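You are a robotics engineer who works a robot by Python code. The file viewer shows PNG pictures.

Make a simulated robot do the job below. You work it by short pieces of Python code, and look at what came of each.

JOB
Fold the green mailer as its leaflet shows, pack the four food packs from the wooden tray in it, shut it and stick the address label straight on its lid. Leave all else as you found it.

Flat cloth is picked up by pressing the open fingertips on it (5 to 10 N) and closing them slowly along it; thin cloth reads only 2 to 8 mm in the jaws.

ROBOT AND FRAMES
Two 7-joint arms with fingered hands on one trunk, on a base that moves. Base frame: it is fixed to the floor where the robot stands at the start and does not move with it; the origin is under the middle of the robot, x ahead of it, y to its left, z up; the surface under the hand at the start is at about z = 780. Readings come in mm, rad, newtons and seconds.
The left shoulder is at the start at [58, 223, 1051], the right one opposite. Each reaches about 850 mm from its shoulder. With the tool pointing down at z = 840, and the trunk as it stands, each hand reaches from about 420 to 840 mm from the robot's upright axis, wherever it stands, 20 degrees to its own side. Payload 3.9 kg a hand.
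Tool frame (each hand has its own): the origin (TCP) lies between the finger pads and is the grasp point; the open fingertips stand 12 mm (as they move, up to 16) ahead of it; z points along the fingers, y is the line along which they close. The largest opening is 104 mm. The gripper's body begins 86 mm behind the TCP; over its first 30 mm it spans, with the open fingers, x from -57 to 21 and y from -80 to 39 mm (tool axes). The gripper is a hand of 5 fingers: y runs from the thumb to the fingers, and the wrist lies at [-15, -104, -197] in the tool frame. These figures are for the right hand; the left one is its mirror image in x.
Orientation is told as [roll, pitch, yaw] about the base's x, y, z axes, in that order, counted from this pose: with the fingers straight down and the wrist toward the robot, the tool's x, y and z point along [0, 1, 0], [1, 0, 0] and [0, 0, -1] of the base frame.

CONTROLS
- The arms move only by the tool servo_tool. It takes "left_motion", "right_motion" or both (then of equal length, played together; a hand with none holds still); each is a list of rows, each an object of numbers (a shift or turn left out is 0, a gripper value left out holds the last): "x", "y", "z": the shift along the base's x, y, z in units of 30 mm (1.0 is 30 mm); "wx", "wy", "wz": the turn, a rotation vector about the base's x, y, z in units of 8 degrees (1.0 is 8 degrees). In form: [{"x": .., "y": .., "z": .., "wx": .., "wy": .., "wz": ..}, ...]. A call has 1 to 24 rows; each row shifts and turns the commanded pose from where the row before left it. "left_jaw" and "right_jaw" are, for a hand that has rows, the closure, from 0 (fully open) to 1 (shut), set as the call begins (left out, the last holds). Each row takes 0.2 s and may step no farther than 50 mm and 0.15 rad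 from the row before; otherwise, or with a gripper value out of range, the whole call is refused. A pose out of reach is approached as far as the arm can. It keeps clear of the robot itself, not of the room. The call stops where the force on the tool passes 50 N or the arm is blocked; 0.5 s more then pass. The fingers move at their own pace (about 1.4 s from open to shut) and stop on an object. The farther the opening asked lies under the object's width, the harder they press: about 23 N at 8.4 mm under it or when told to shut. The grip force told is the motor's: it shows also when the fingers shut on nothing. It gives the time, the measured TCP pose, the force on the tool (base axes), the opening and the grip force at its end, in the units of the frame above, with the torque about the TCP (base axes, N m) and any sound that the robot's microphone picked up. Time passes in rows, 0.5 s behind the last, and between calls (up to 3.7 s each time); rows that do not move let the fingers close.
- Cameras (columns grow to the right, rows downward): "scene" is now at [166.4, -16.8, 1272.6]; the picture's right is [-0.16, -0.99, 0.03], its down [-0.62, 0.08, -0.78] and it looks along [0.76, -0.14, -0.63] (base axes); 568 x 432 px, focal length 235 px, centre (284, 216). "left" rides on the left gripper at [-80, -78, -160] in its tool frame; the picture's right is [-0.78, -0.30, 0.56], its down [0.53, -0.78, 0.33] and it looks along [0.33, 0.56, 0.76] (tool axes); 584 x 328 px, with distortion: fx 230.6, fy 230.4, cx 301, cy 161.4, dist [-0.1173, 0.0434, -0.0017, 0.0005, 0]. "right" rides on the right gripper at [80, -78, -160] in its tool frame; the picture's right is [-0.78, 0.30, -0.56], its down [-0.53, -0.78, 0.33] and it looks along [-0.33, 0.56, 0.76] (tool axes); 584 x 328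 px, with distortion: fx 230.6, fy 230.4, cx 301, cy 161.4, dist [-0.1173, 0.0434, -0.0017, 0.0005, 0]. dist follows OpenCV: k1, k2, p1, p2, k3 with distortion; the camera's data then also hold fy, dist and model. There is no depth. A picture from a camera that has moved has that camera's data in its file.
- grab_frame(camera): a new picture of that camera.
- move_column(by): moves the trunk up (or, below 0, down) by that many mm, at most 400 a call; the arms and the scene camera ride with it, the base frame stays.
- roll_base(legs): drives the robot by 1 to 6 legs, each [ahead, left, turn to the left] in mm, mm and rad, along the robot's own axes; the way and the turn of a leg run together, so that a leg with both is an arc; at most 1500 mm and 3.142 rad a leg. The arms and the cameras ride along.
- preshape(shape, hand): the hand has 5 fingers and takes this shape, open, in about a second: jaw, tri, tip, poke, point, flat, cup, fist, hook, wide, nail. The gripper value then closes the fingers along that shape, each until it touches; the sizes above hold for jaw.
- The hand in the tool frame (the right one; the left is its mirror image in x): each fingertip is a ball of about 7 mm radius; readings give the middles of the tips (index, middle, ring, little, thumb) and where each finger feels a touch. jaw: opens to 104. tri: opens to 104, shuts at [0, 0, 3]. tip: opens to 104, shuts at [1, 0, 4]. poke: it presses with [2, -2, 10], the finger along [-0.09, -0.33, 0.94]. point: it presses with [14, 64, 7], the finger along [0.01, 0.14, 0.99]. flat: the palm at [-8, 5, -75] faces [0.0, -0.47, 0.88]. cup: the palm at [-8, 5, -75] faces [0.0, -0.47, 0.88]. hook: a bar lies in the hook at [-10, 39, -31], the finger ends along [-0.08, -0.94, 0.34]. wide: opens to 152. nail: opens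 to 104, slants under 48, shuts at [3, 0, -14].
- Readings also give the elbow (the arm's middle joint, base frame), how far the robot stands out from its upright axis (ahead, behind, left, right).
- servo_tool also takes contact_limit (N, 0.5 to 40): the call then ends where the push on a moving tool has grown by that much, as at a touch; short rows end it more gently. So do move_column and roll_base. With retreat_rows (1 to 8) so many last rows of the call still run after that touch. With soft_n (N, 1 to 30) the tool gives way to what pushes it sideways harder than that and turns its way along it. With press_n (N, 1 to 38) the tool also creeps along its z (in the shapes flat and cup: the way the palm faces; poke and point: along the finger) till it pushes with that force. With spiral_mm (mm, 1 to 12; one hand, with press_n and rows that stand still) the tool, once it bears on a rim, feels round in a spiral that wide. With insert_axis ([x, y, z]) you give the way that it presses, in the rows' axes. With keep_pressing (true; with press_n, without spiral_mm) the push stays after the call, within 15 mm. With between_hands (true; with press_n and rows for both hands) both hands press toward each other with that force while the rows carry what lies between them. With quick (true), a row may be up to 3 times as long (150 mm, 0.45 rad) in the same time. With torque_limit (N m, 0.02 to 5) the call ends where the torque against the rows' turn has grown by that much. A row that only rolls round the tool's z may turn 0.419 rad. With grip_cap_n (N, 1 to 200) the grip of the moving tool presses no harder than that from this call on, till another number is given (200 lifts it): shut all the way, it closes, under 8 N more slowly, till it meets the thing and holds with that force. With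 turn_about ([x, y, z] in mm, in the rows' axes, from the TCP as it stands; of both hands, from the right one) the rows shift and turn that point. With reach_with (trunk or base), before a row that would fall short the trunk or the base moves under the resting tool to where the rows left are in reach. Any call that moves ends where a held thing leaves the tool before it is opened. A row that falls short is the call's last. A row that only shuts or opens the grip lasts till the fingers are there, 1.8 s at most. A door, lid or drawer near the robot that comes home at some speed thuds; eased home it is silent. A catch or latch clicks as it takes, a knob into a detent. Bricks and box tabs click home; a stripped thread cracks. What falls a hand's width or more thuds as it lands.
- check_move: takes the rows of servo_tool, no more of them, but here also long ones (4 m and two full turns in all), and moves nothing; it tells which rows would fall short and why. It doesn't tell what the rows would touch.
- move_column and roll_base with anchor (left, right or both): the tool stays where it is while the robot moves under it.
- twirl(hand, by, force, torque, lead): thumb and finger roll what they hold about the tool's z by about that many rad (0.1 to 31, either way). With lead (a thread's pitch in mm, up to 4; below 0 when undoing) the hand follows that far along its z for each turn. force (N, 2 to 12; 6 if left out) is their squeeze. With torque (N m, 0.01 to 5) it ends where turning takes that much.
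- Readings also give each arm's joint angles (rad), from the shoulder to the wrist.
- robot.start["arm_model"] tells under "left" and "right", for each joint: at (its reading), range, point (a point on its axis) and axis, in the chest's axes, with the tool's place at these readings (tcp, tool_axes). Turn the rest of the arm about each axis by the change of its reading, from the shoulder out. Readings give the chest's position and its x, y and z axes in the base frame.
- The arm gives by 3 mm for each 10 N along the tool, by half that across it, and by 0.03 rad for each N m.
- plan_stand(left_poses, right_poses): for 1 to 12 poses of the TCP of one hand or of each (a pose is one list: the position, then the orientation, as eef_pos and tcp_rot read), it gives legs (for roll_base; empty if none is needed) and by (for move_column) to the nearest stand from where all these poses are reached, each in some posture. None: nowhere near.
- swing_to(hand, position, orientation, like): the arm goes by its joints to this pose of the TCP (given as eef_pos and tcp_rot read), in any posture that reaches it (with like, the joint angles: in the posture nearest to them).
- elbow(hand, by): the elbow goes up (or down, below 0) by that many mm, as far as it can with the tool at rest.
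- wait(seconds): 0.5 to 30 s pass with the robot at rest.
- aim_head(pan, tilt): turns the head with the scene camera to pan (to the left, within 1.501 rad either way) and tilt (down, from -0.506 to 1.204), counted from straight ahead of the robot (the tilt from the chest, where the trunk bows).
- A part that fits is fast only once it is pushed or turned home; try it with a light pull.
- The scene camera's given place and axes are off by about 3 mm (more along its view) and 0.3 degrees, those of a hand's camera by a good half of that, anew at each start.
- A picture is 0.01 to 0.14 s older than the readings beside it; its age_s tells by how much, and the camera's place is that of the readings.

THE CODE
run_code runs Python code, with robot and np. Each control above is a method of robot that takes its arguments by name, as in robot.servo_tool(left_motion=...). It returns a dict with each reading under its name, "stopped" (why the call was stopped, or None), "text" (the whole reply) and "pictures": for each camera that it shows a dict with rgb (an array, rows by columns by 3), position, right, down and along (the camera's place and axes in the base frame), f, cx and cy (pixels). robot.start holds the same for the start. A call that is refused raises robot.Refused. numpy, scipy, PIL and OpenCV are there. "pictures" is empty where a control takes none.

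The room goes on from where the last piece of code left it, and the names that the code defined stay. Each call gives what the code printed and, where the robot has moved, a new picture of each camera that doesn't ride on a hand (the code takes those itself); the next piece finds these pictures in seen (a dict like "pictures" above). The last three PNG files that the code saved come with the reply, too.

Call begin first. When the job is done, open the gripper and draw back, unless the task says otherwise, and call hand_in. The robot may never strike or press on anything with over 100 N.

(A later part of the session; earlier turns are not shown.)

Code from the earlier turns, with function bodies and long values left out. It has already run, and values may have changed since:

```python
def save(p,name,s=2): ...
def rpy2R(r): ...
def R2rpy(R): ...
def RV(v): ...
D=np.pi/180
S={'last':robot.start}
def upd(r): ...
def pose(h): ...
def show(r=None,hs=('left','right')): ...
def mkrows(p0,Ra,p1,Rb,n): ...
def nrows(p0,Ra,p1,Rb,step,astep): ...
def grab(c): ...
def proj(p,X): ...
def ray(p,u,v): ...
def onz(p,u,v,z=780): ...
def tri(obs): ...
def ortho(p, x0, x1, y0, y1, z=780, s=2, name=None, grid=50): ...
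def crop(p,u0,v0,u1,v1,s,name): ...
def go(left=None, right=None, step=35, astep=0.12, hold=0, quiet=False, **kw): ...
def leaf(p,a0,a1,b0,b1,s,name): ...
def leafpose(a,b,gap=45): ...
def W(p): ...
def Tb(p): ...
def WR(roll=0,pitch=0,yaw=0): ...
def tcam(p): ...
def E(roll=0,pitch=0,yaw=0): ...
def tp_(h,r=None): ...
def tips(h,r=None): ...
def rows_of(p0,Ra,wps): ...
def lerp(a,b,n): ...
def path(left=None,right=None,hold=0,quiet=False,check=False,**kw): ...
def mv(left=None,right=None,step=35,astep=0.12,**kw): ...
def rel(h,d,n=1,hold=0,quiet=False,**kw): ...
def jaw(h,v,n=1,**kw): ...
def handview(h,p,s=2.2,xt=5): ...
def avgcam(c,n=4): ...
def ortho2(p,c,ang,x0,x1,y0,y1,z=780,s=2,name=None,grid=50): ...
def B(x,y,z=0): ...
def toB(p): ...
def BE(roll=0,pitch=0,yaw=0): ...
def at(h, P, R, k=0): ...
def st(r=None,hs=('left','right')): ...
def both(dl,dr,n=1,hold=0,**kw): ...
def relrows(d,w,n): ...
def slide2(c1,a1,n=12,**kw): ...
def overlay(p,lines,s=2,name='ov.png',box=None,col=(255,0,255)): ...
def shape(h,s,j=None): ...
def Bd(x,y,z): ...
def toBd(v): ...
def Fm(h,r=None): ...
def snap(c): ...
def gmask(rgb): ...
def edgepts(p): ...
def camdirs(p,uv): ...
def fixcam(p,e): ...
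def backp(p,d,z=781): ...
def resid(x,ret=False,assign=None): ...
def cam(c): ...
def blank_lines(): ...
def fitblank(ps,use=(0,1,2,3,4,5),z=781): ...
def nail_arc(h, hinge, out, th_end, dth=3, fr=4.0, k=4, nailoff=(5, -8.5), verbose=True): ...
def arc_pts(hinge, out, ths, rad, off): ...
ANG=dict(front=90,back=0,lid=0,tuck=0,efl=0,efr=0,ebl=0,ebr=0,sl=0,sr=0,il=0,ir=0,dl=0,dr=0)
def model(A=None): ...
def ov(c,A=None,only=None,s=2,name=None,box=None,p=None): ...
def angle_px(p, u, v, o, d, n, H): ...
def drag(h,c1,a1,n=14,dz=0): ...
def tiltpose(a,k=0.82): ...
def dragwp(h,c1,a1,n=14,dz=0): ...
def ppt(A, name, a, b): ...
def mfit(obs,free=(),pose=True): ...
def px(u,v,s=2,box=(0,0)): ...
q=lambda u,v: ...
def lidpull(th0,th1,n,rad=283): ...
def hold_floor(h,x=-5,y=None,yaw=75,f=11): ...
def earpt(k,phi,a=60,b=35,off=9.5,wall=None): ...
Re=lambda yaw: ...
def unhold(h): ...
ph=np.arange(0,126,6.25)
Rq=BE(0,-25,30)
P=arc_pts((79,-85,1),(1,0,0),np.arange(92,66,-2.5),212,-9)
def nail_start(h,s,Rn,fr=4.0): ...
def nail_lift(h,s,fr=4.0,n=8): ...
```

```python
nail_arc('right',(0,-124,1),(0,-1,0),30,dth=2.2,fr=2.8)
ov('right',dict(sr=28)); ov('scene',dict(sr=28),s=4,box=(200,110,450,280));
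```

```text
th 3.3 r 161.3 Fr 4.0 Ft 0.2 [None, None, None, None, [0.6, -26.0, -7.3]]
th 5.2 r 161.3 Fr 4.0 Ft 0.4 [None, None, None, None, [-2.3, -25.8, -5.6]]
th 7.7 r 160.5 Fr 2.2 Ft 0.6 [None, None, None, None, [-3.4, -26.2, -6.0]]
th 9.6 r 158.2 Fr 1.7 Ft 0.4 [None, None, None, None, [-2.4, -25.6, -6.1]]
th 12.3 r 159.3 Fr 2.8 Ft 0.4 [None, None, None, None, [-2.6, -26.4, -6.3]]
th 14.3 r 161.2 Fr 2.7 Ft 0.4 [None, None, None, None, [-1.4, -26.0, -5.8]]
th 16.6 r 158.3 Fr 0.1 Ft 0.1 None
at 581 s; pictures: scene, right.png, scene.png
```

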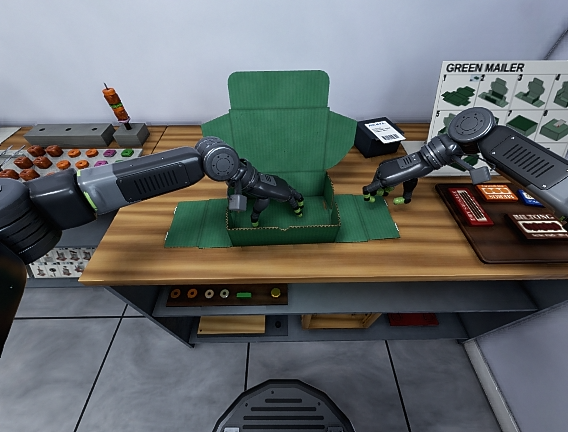

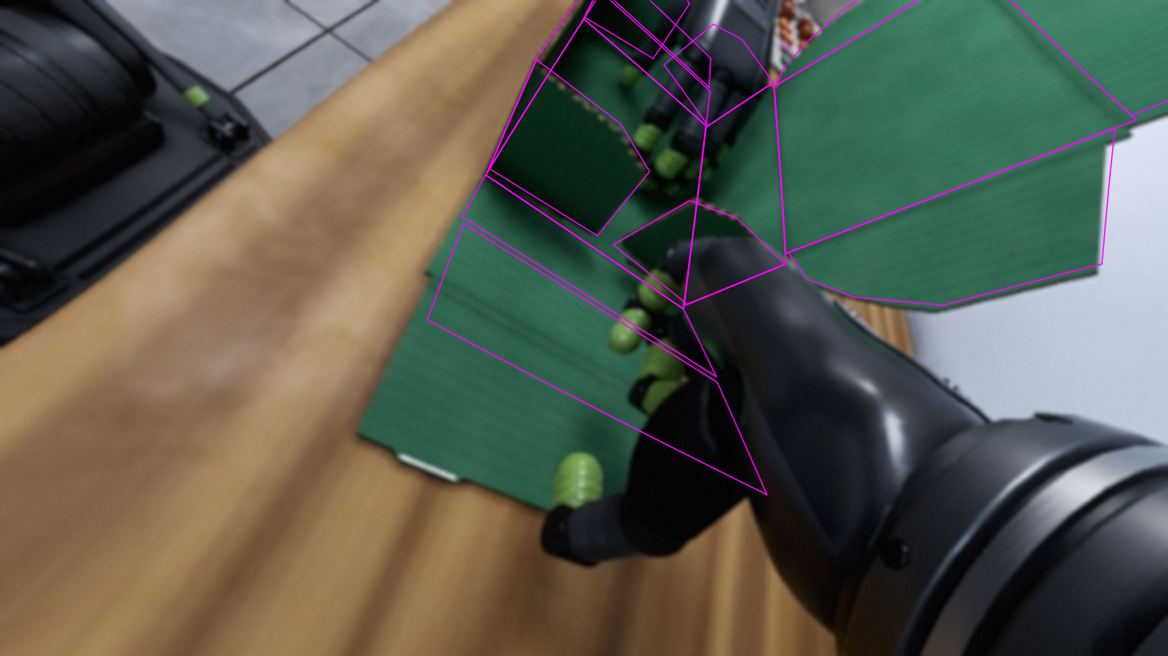

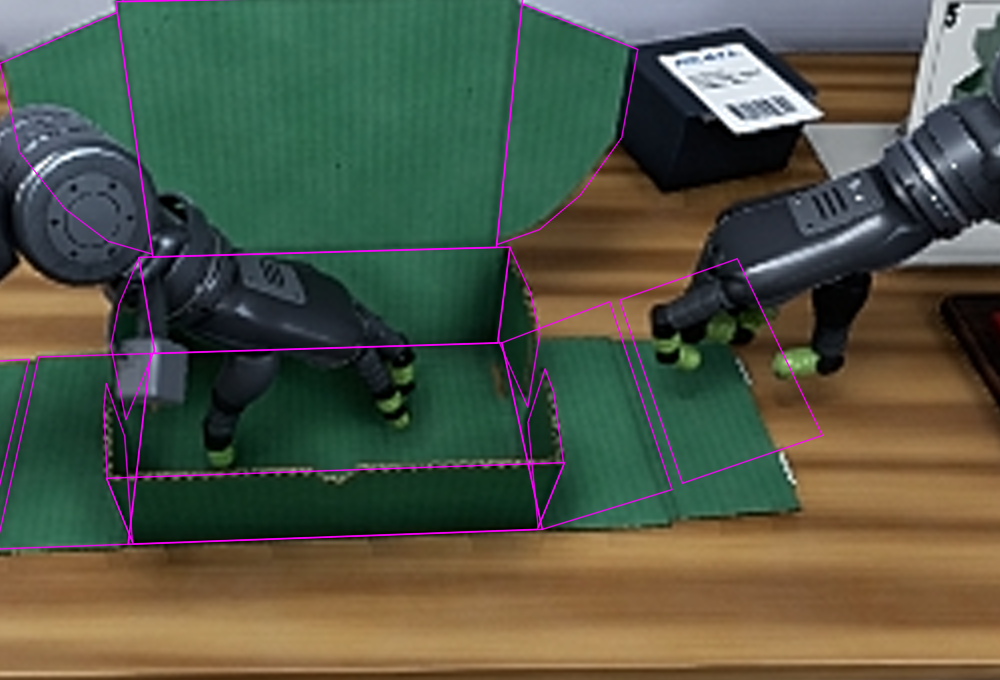

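```python
def rel6(h,d,w,piv,n=1,hold=0,quiet=True,**kw):
    # shift d of the pivot (tool coords piv) and turn w (deg, table frame)
    p,R=tp_(h); a=R@np.array(piv,float); w=np.array(w,float); rows=[]
    for k in range(n):
        a2=RV(w*D/n)@a; rows+=relrows(np.array(d,float)/n-(a2-a),w/n,1); a=a2
    r=upd(robot.servo_tool(**{h+'_motion':rows+[dict(x=0)]*hold},**kw))
    if not quiet or r['stopped']: st(r,(h,))
    return r
NAIL=np.array([0,-26,-7.])
def nail_arc2(h,s,th_end,dth=2.0,fr=4.5,pitch_to=-20):
    out=np.array([0,s,0.]); up=np.array([0,0,1.]); hinge=np.array([0,s*124,1.])
    for i in range(60):
        p,R=tp_(h); c=toB(p+R@NAIL)-hinge
        th=np.arctan2(c[2],c@out); rad=np.hypot(c[2],c@out)
        er=out*np.cos(th)+up*np.sin(th); et=-out*np.sin(th)+up*np.cos(th)
        F=Fm(h); fr_=F@er; ft=-F@et; pit=R2rpy(R)[1]/D
        t=S['last'].get(h+'_touch')
        print('th %.1f r %.1f Fr %.1f Ft %.1f pitch %.0f'%(th/D,rad,fr_,ft,pit),t and t[4])
        if th/D>=th_end-dth/2 or (i>0 and np.linalg.norm(F)<0.5): break
        dr=np.clip((fr_-fr)*0.4,-2.0,0.6)-0.1
        t2=th+dth*D; d=(out*np.cos(t2)+up*np.sin(t2))*(rad+dr)-er*rad
        dp=float(np.clip(pitch_to-pit,-3,0))
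        r=rel6(h,Bd(*d),R[:,0]*dp,NAIL,n=2,hold=3)
        if r['stopped']: break
r=rel('left',[0,0,0],n=6,press_n=14,keep_pressing=True)
r=rel('right',Bd(0,-20,0),n=2,quiet=True)
x=fitblank([cam('scene'),cam('right')],use=(3,4,5)); BX={'c':x[:2],'a':x[2]}
nail_start('right',-1,BE(0,-4,86),fr=4.5)
nail_lift('right',-1,fr=4.5,n=7)
nail_arc2('right',-1,26)
ov('right',dict(sr=22,ir=8));
```

```text
L [501.2 178.  792.8] rpy [  0.1  -1.4 -73.9] F [ 0.1  0.9 13.2] w 90.8 gf 0.1
   left_still pressing with : 14
   left_touch : [None, [8.9, 61.6, 11.3], None, None, [-5.2, -63.1, 8.0]]
fit [504.654 163.921   1.749] n [ 76 142  41] rms 0.8238187006765552
[   1.115 -297.817    8.673] [   5.009 -236.35    12.426] [-0.16  -0.058  1.2  ]
dn [0.762 0.556 2.54 ]
[   0.32  -298.691    7.223] [ 0.283 -0.988  3.32 ] [None, None, None, None, [-1.6, -26.3, -6.2]]
[   0.739 -296.879    6.923] [-0.074 -1.12   3.07 ] [None, None, None, None, [-1.8, -26.9, -6.4]]
[   0.747 -296.699    7.864] [-0.674 -1.193  3.41 ] [None, None, None, None, [-2.0, -26.8, -6.3]]
[  -0.279 -293.089    8.809] [ 0.363 -0.769  3.13 ] [None, None, None, None, [-2.6, -25.8, -5.9]]
[   0.561 -293.272    8.209] [ 0.845 -0.878  2.96 ] [None, None, None, None, [-1.7, -25.7, -5.6]]
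[   1.911 -291.287    7.419] [ 0.51  -0.934  3.35 ] [None, None, None, None, [-1.8, -26.6, -6.7]]
[   1.654 -290.96     7.577] [-0.266 -2.498  3.07 ] [None, None, None, None, [0.0, -26.2, -7.1]]
[  -0.499 -290.694    7.521] [-1.16  -3.405  4.12 ] [None, None, None, None, [0.1, -25.5, -8.0]]
[  -0.653 -290.389    7.591] [-1.049 -5.969  4.18 ] [None, None, None, None, [1.7, -27.2, -8.0]]
[  -0.38  -289.398    7.3  ] [-0.931 -6.648  2.4  ] [None, None, None, None, [0.5, -26.8, -8.7]]
[  -0.676 -289.652    7.6  ] [-0.821 -5.359  0.59 ] [None, None, None, None, [2.1, -26.1, -9.0]]
[   1.524 -290.587   10.743] [-0.245 -4.546  0.11 ] [None, None, None, None, [1.8, -25.1, -8.1]]
[   0.852 -290.111    9.094] [-0.115 -4.773  0.17 ] [None, None, None, None, [2.0, -27.3, -8.0]]
[   0.002 -289.94    12.454] [ 0.058 -4.797  0.03 ] [None, None, None, None, [1.0, -26.4, -6.9]]
[  -0.695 -288.825   12.354] [-0.833 -4.951 -0.34 ] [None, None, None, None, [0.7, -26.6, -6.2]]
[  -0.055 -289.801   17.417] [ 0.028 -4.625  0.13 ] [None, None, None, None, [-0.2, -25.4, -7.4]]
th 3.0 r 160.9 Fr 4.6 Ft 0.1 pitch -4 [-0.2, -25.4, -7.4]
th 4.9 r 160.3 Fr 3.0 Ft 0.5 pitch -7 [-2.1, -25.8, -6.0]
th 6.8 r 159.5 Fr 4.0 Ft -0.1 pitch -10 [-2.5, -26.8, -5.2]
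th 8.8 r 158.9 Fr 4.2 Ft 0.6 pitch -13 [-2.4, -26.9, -6.0]
th 11.1 r 159.6 Fr 4.4 Ft 0.4 pitch -16 [-2.0, -25.9, -6.3]
th 13.4 r 158.4 Fr 4.0 Ft 0.1 pitch -19 [-1.8, -27.3, -6.6]
th 15.2 r 158.8 Fr 3.5 Ft 0.6 pitch -20 [-2.1, -25.9, -6.4]
th 17.4 r 157.1 Fr 3.8 Ft 0.6 pitch -20 [-2.4, -26.0, -6.6]
th 19.2 r 155.8 Fr 3.3 Ft 0.4 pitch -20 [-3.4, -27.6, -5.5]
th 20.8 r 157.4 Fr 4.3 Ft 0.6 pitch -20 [-1.6, -26.4, -5.9]
th 23.0 r 154.6 Fr 0.4 Ft 0.1 pitch -20 None
at 624 s; pictures: scene, right.png
```

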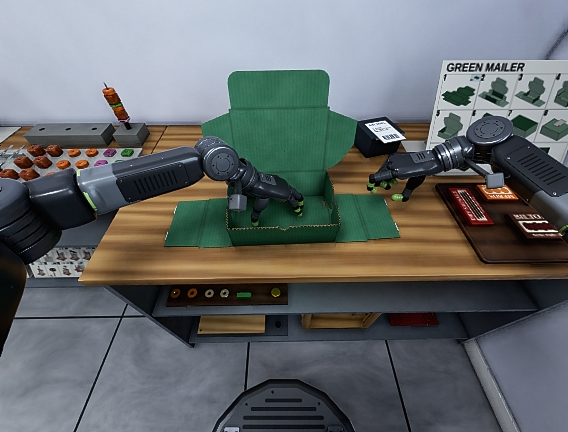

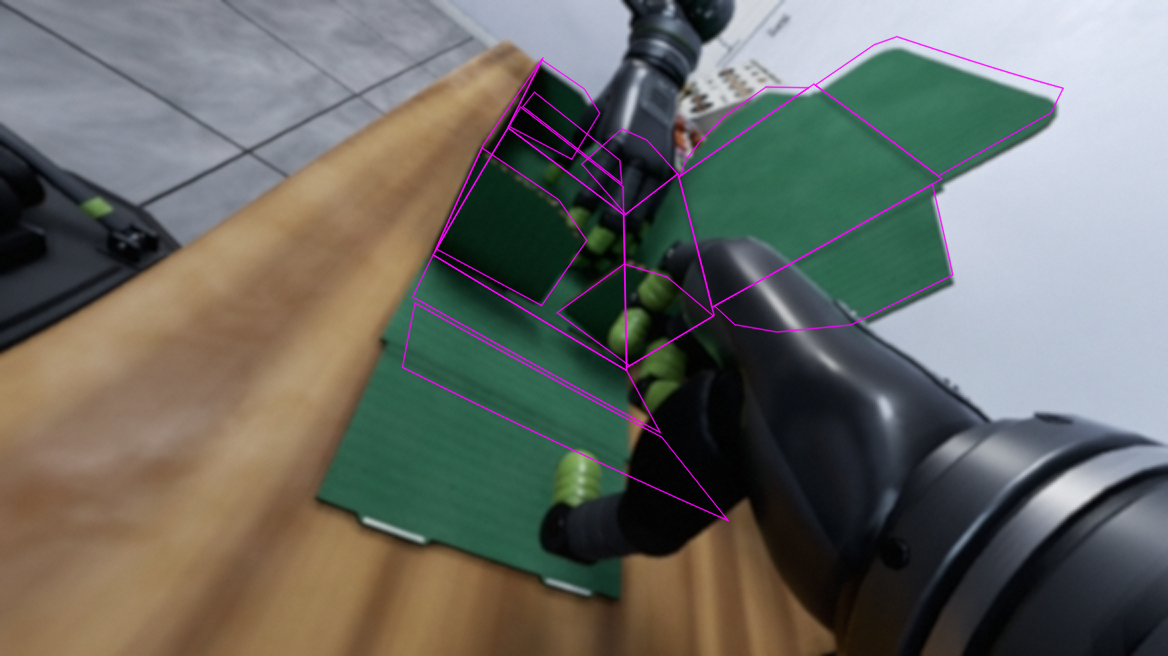

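```python
r=rel('right',Bd(0,-30,40),n=3,quiet=True)
r=mv(right=(B(-50,-420,60),BE(0,-15,88)),quiet=True)
shape('right','flat',0)
Rfr=BE(0,-16,88)
r=mv(right=at('right',B(-50,-310,45),Rfr,1),quiet=True)
r=mv(right=at('right',B(-50,-305,12),Rfr,1),step=10,hold=2); print(toB(tips('right')[1]),Tb(r['right_elbow']))
r=rel('left',[0,0,110],n=6,quiet=True)
r=mv(left=(B(-79,40,125),BE(0,0,0)),quiet=True)
shape('left','jaw',0.5)
ov('left',name='l1.png')
r=mv(left=(B(-81,40,52),BE(0,0,0)),step=14,hold=2)
r=jaw('left',1.0,n=8,grip_cap_n=15); st(r,('left',)); print(r['left_fingertips'])
ov('right');
```

```text
R [ 452.  -238.5  744.9] rpy [  0.2 -15.8  89.9] F [-0.1 -0.2 -0.2] w 0.0 gf 0.0
   left_still pressing with : 14
   left_touch : [None, [9.0, 62.2, 10.9], None, None, [-4.5, -62.7, 8.8]]
[ -50.587 -303.983   12.71 ] [ 174.182 -323.607  967.6  ]
L [421.8 201.8 832.3] rpy [-0.1 -0.1  2. ] F [ 0.   0.1 -0.2] w 52.1 gf 0.1
L [423.1 201.3 831.8] rpy [ 0.1 -0.1  1.9] F [-0.1 -0.1 -0. ] w 0.0 gf 15.3
   left_touch : [[-6.0, -1.4, 4.4], [11.0, -0.5, 3.7], [26.8, -0.6, 0.5], [42.8, -2.9, -11.8], [0.1, -4.1, 2.5]]
[[-5.8, 4.0, 3.2], [10.3, 4.9, 2.3], [26.3, 3.4, 0.2], [43.0, 2.1, -12.0], [-0.2, -9.2, 3.0]]
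at 647 s; pictures: scene, l1.png, right.png
```

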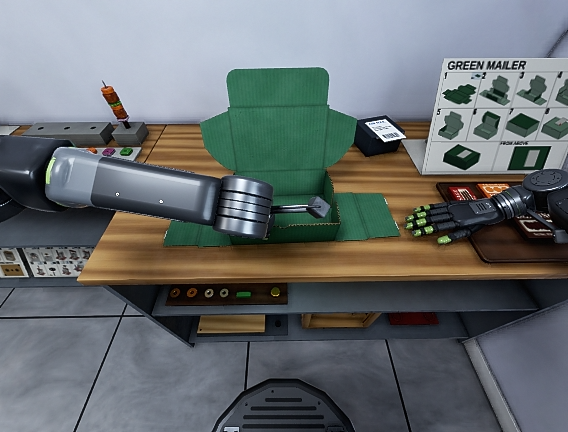

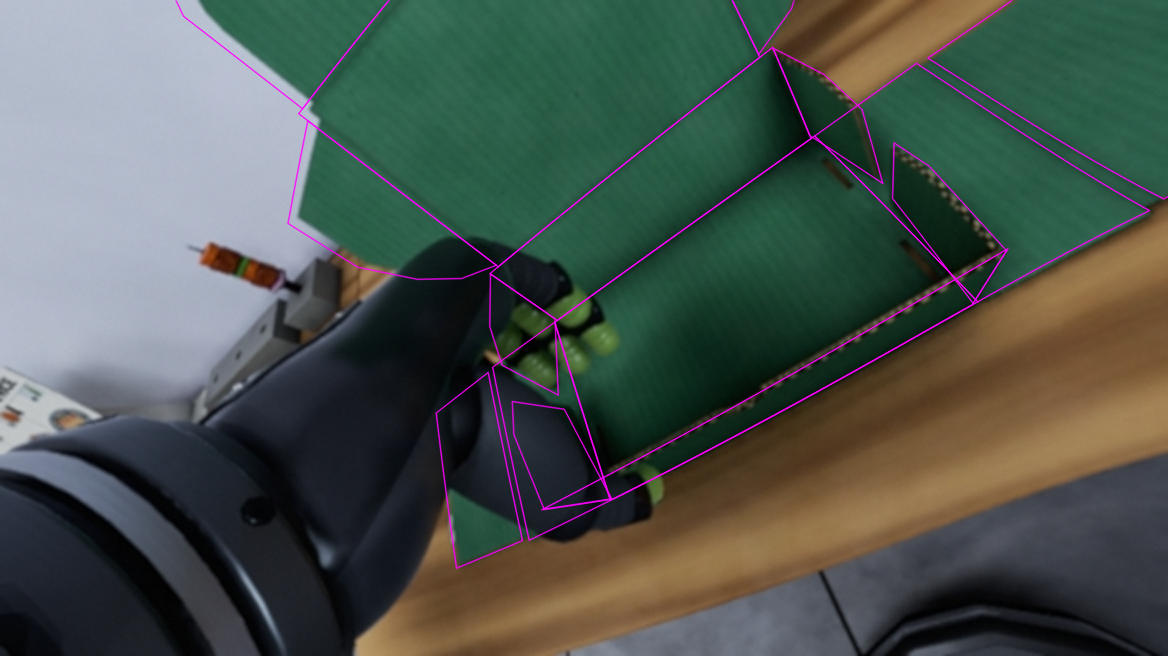

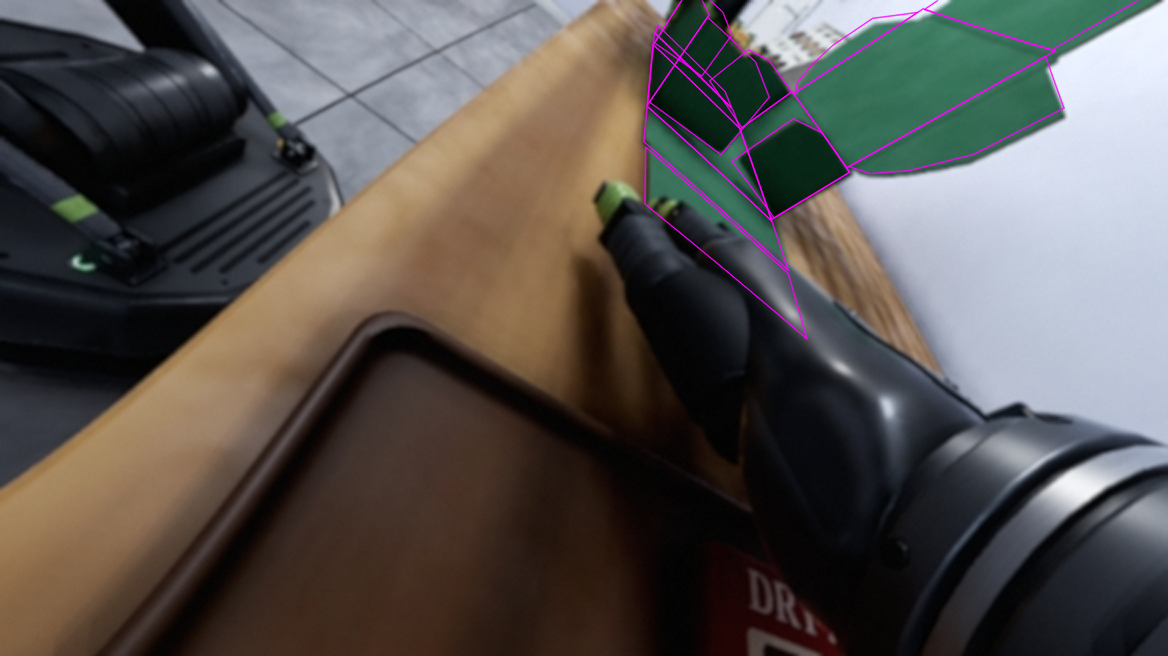

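```python
p0,Ra=tp_('left'); Hh=B(80,0,0); ax=Bd(0,1,0)
def tiltpose(a,k=1.0): return (Hh+RV(ax*a*D)@(p0-Hh),RV(ax*a*k*D)@Ra)
r=path(left=[tiltpose(a) for a in np.arange(1.75,14.1,1.75)],hold=2)
save(cam('right'),'right.png'); ps=cam('scene'); crop(ps,280,150,480,280,5,'c.png')
```

```text
L [439.8 200.8 869.5] rpy [-0.2 14.4  2. ] F [-0.2 -0.1 -0.3] w 0.0 gf 14.9
   left_touch : [[-5.5, 0.4, 5.1], [10.8, -0.7, 2.1], [27.4, -2.6, 0.6], [42.7, -3.5, -11.3], [-0.1, -3.8, 2.1]]
at 649 s; pictures: scene, right.png, c.png
```

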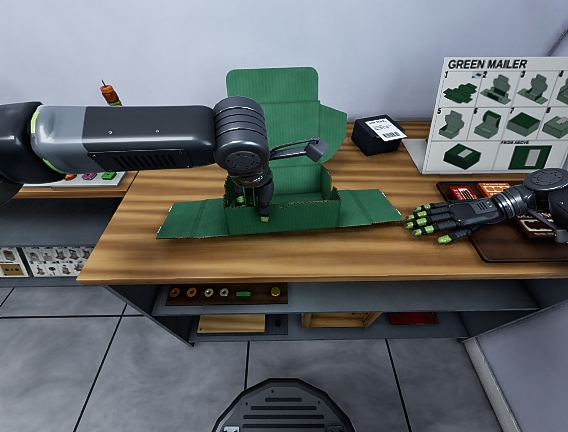

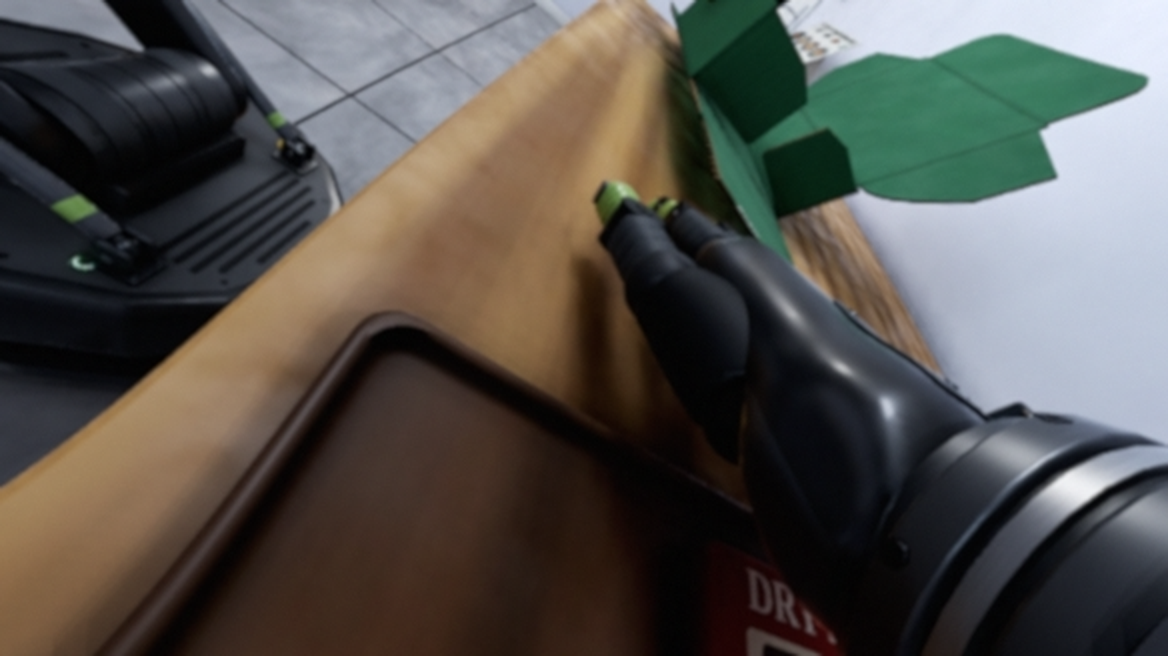

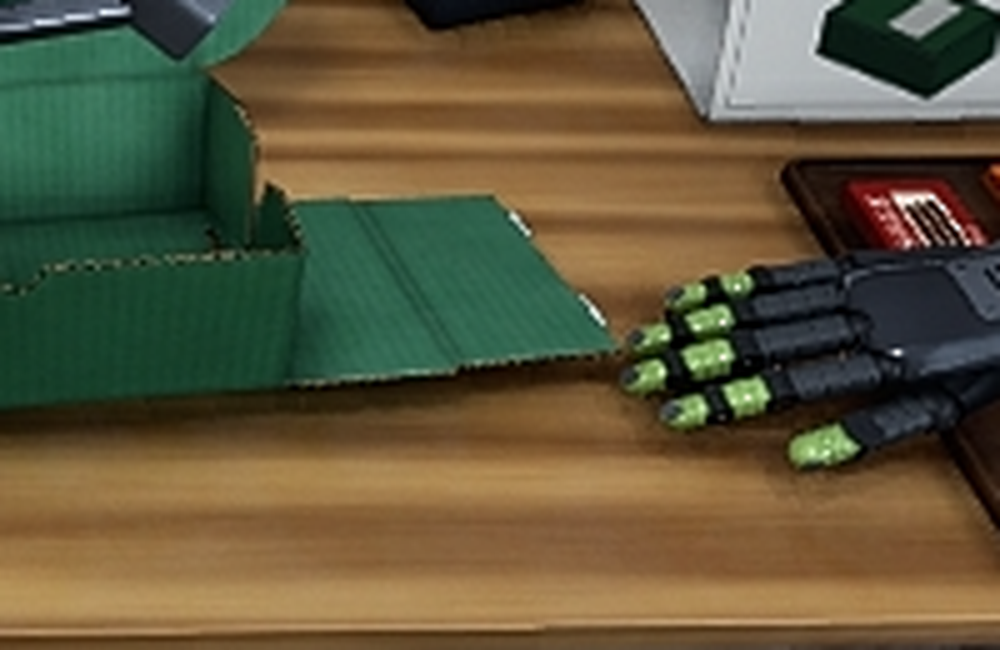

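```python
r=rel('right',Bd(0,38,0),n=5,hold=1)
r=rel('right',Bd(0,10,8),n=3,hold=1)
r=path(left=[tiltpose(a) for a in np.arange(12.25,-0.1,-1.75)],hold=2)
r=jaw('left',0.45,n=6)
r=rel('left',[0,0,65],n=4,quiet=True)
save(cam('left'),'l1.png')
r=mv(left=(B(-40,60,140),BE(0,0,-60)),quiet=True)
shape('left','jaw',0)
ps=cam('scene'); pl=cam('left')
ov('scene',dict(sr=10),s=4,box=(140,110,450,280),p=ps); ov('left',dict(sr=10),p=pl);
```

```text
R [ 451.6 -201.   744. ] rpy [  0.2 -15.7  89.9] F [-0.2 -0.1  0.3] w 0.0 gf 0.0
   left_touch : [[-6.2, 0.4, 4.5], [10.2, -1.2, 3.4], [27.1, -2.1, -0.8], [43.6, -3.5, -12.2], [0.0, -3.5, 2.3]]
R [ 451.2 -189.9  753.1] rpy [  0.2 -15.8  89.9] F [-0.3 -0.1  0.5] w 0.0 gf 0.1
   left_touch : [[-5.5, -0.1, 5.0], [9.9, -0.7, 3.1], [27.1, -2.4, -0.4], [44.1, -4.6, -11.9], [-0.1, -3.7, 1.7]]
L [422.7 201.9 831.4] rpy [ 0.2 -0.2  1.9] F [ 0.6 -0.3  1.6] w 0.0 gf 14.9
   left_touch : [[-6.2, -0.7, 4.8], [9.6, -0.2, 2.3], [26.3, -2.5, 0.3], None, [-0.1, -3.4, 1.9]]
   right_touch : [None, [-11.3, 91.0, -45.6], None, None, None]
at 661 s; pictures: scene, l1.png, scene.png, left.png
```

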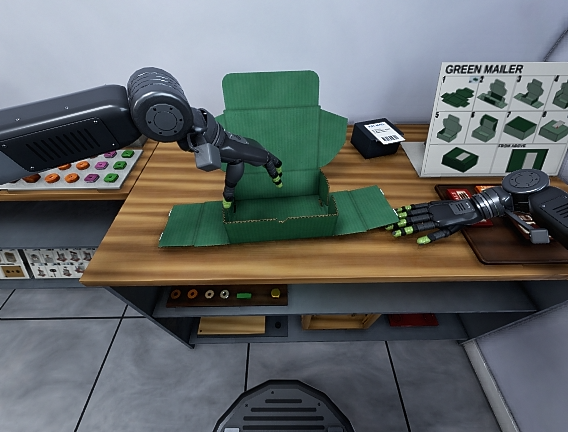

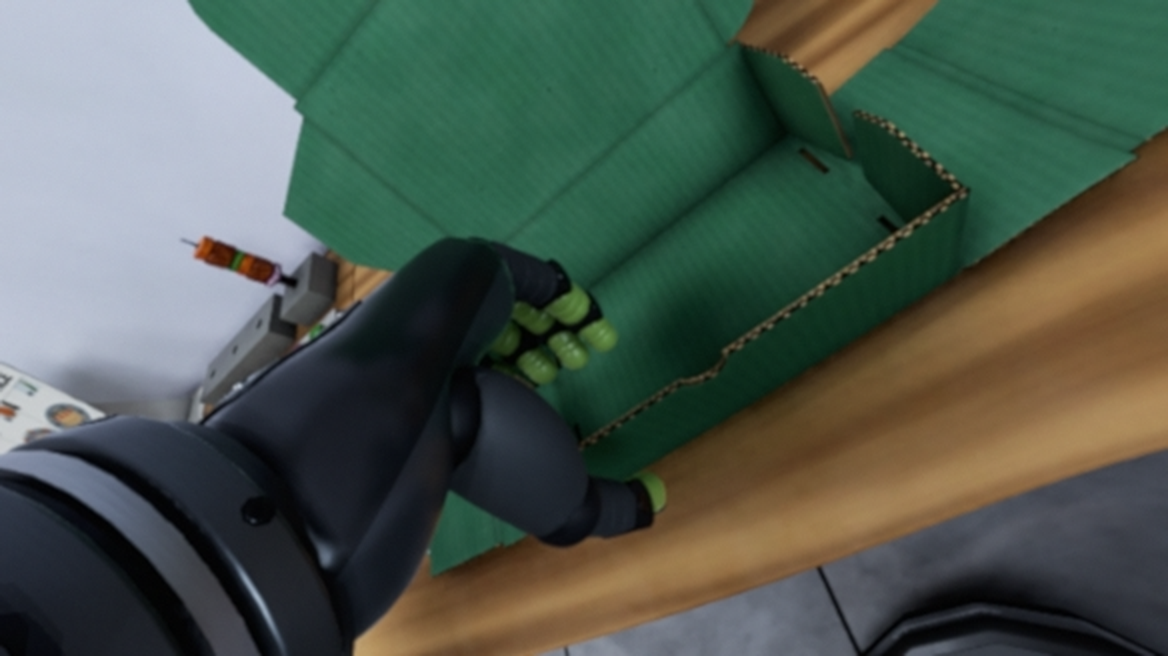

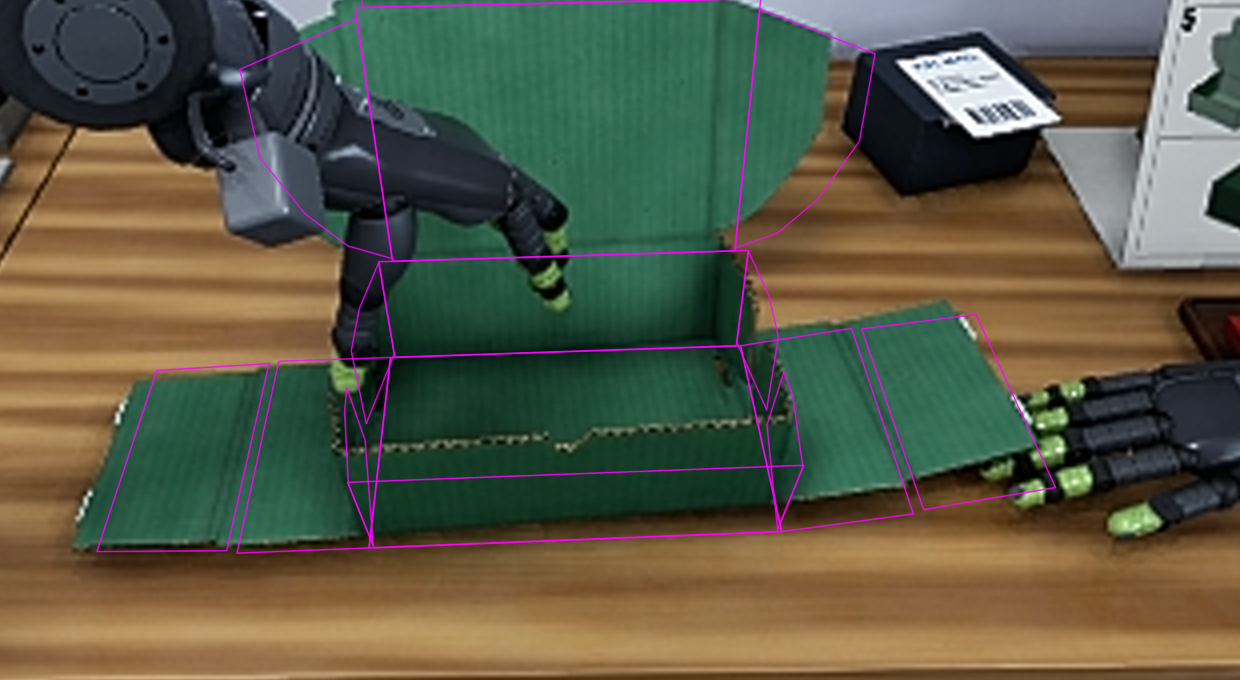

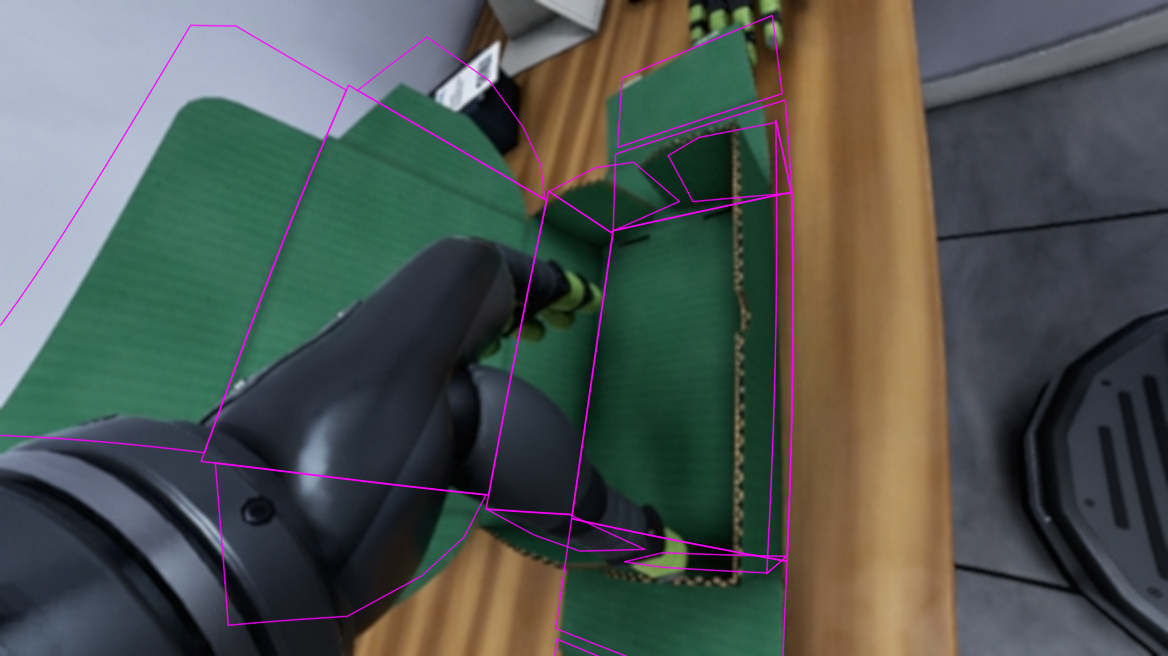

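```python
BX={'c':np.array([505.,170.]),'a':2.5}
hold_floor('left',x=2,y=15,f=12)
ps=cam('scene'); pr=cam('right')
ov('scene',dict(sr=10),s=4,box=(140,60,450,280),p=ps); ov('right',dict(sr=10),p=pr);
```

```text
STOPPED: stopped in row 5 (left hand): the force on the tool changed by as much as was asked; the commanded pose now li
L [505.5 185.9 793.5] rpy [  0.3  -1.4 -72.4] F [ 0.7 -0.   2.5] w 103.8 gf 0.0
   left_touch : [None, [8.1, 61.5, 12.2], None, None, None]
   right_touch : [None, [-10.2, 92.8, -44.7], None, None, None]
L [505.3 185.5 791.3] rpy [  0.6  -1.8 -72.5] F [-1.4  2.2 10. ] w 97.0 gf 0.1
   left_still pressing with : 12
   left_touch : [None, [7.9, 61.1, 11.1], None, None, [0.0, -60.4, 7.2]]
   right_touch : [None, [-10.1, 93.2, -44.0], None, None, None]
at 669 s; pictures: scene, scene.png, right.png
```

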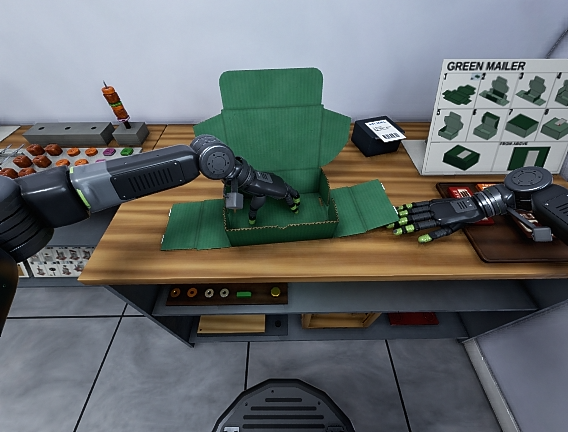

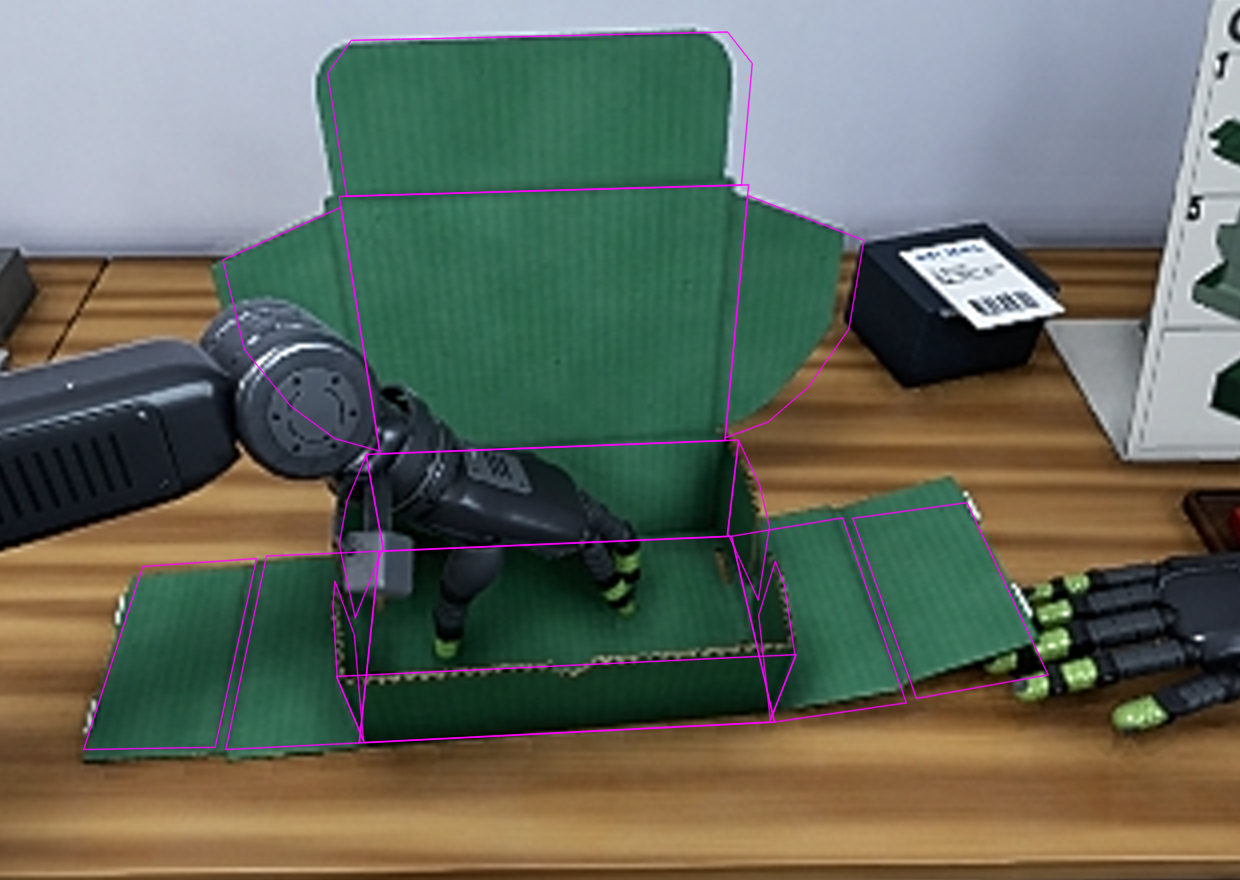

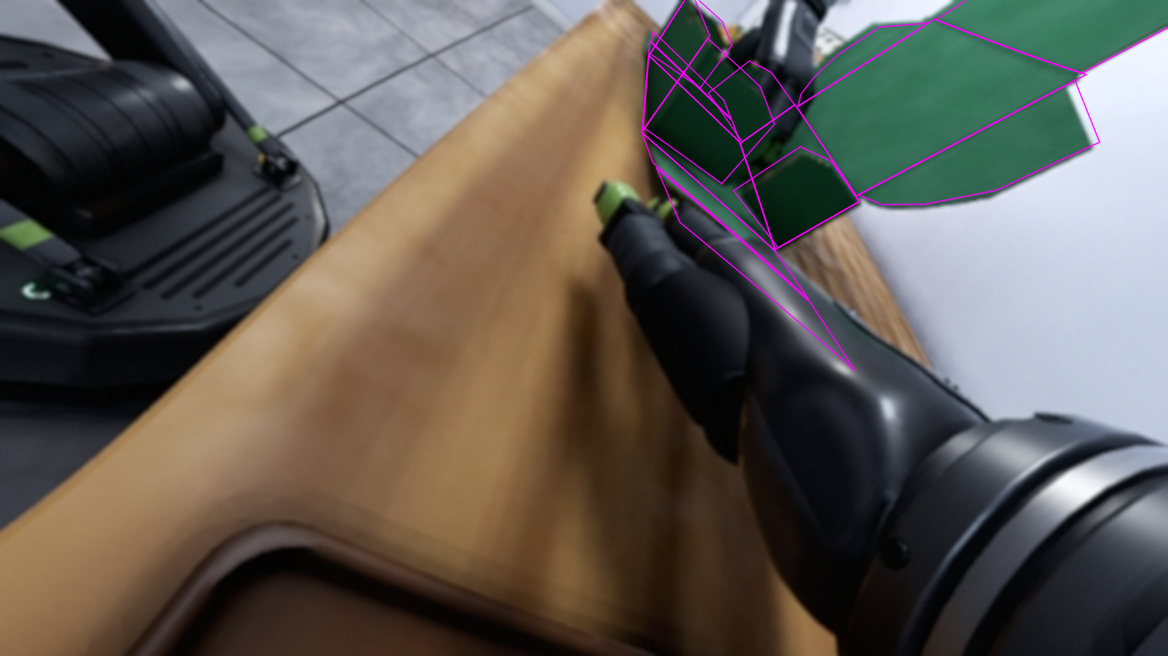

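```python
q=lambda u,v:px(u,v,4,(140,60))
mfit([(ps,*q(82,759),'il',77,-74),(ps,*q(136,570),'il',77,74),(ps,*q(226,757),'sl',78,-79),(ps,*q(722,566),'base',42,-116.5),(ps,*q(777,719),'base',-79,-124),(ps,*q(348,682),'front',79,121),(ps,*q(787,647),'front',79,-121),(ps,*q(735,180),'lid',155.5,-112),(ps,*q(326,198),'lid',155.5,112)],free=('front','back'))
c=toB(tips('right')[1]); print(c)
Rfr=BE(0,-16,88)
ths=np.arange(14,63,3.); P=arc_pts((0,-124,1),(0,-1,0),ths,np.interp(ths,[14,25,50],[132,110,64]),9)
P=[q_+[np.interp(t,[14,35],[c[0],-5]),0,0] for q_,t in zip(P,ths)]
r=path(right=[at('right',B(*q_),Rfr,1) for q_ in P],hold=2); print(toB(tips('right')[1]),Fm('right'))
ov('scene',dict(sr=62),s=4,box=(180,60,450,280),name='s1.png');
ths=np.arange(65,90,3.); P=arc_pts((-5,-124,1),(0,-1,0),ths,64,9)
r=path(right=[at('right',B(*q_),Rfr,1) for q_ in P],hold=3); print(toB(tips('right')[1]),Fm('right'))
ov('scene',dict(sr=89),s=4,box=(180,60,450,280)); ov('left',dict(sr=89));
```

```text
pose [506.488 171.502   4.306] {'front': np.float64(82.8), 'back': np.float64(80.8)} res [-0.1  0.2 -0.4  1.1 -0.1 -0.3  0.4  0.6 -0.7 -1.5 -2.4 -0.6  2.2 -0.1  0.4  0.   0.7 -0.1]
[ -65.684 -262.289   18.936]
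R [507.2 -86.1 786.2] rpy [ -0.2 -15.5  92.3] F [ 0.2 -1.4 -1.7] w 0.0 gf 0.0
   left_still pressing with : 12
   left_touch : [None, [8.1, 61.9, 12.5], None, None, [-2.8, -63.4, 7.9]]
   right_touch : [None, [-6.4, 114.3, -18.3], None, None, None]
[  -5.324 -160.287   52.814] [ 0.054 -1.359 -1.68 ]
R [507.3 -60.5 796.9] rpy [ -0.1 -16.1  92.2] F [ 0.3 -1.7 -1.1] w 0.0 gf 0.0
   left_still pressing with : 12
   left_touch : [None, [7.6, 62.4, 10.3], None, None, [-3.0, -62.3, 7.8]]
   right_touch : [None, [-6.5, 114.8, -18.8], None, None, None]
[  -2.026 -135.098   66.083] [ 0.183 -1.759 -1.11 ]
at 680 s; pictures: scene, s1.png, scene.png, left.png
```

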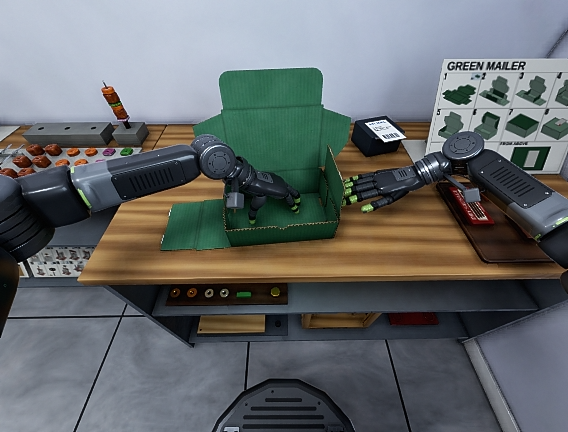

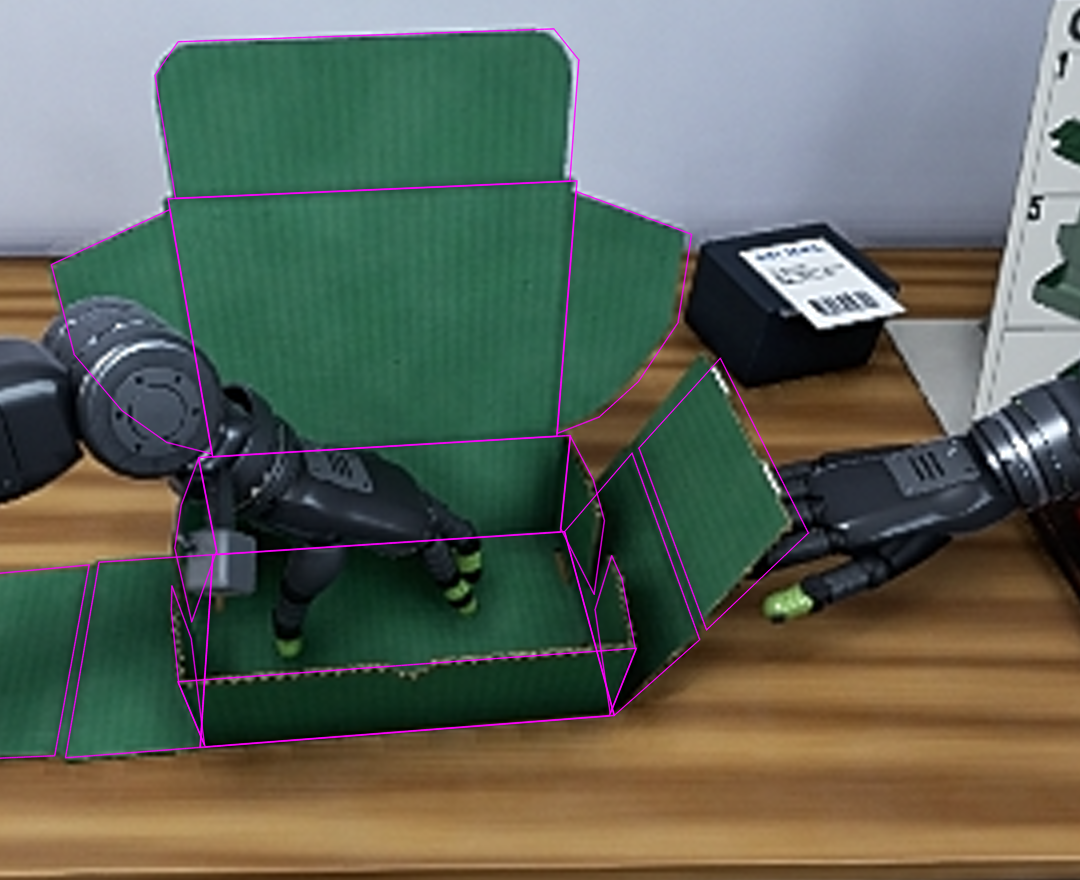

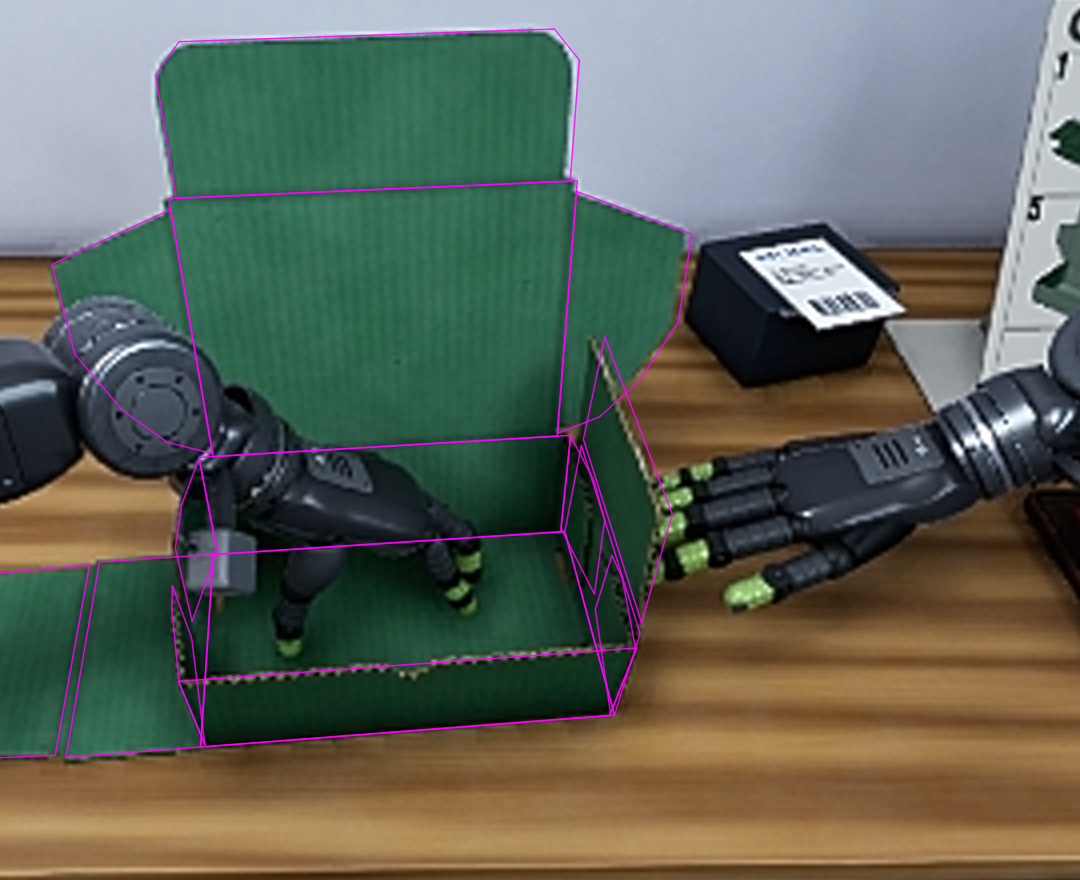

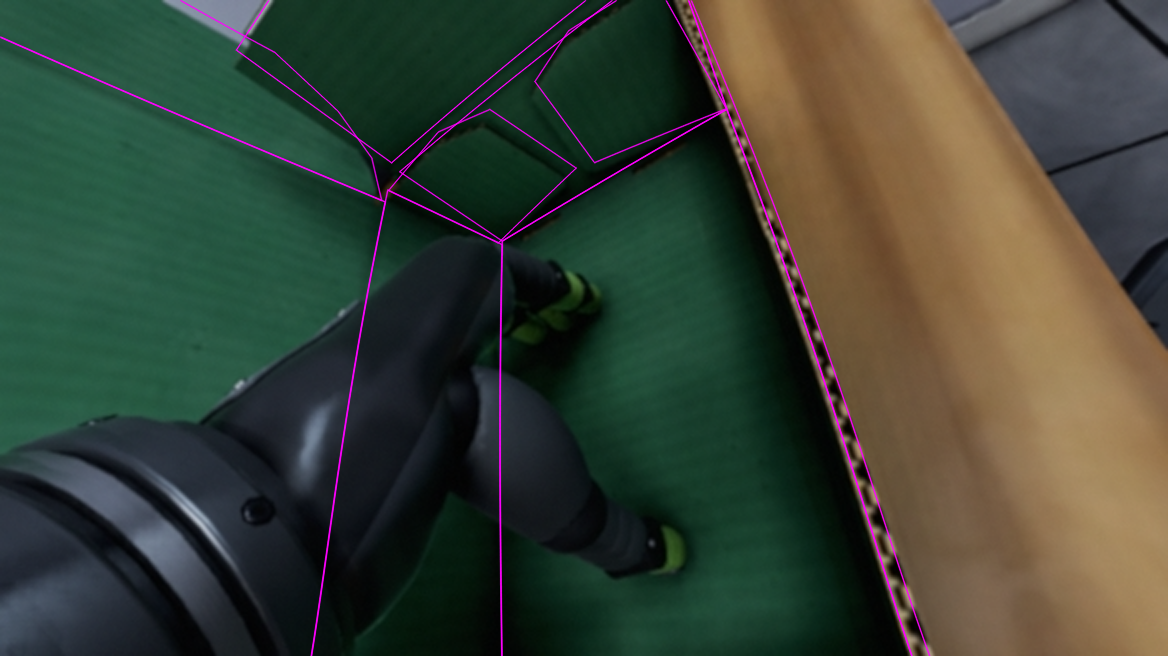

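```python
for i in range(3):
    r=rel('right',Bd(0,2,0),hold=3,quiet=True); print(toB(tips('right')[1]),Fm('right'))
    if Fm('right')[1]<-3.2: break
r=upd(robot.wait(seconds=8)); print(Fm('right'))
r=rel('right',Bd(0,-60,-8),n=8,hold=2)
ANG.update(sr=68,ir=3)
ps=ov('scene',s=4,box=(180,60,450,280)); pl=ov('left');
```

```text
[  -2.312 -133.622   65.822] [ 0.112 -1.486  0.41 ]
[  -2.526 -131.464   77.433] [ 0.026 -3.55  -0.99 ]
[-0.075 -2.915  0.26 ]
R [ 509.7 -114.7  790.1] rpy [  0.2 -16.4  92.2] F [ 0.1 -0.3  0.1] w 0.0 gf 0.2
   left_still pressing with : 12
   left_touch : [None, [8.0, 62.0, 11.5], None, None, [-3.0, -63.0, 7.7]]
at 696 s; pictures: scene, scene.png, left.png
```

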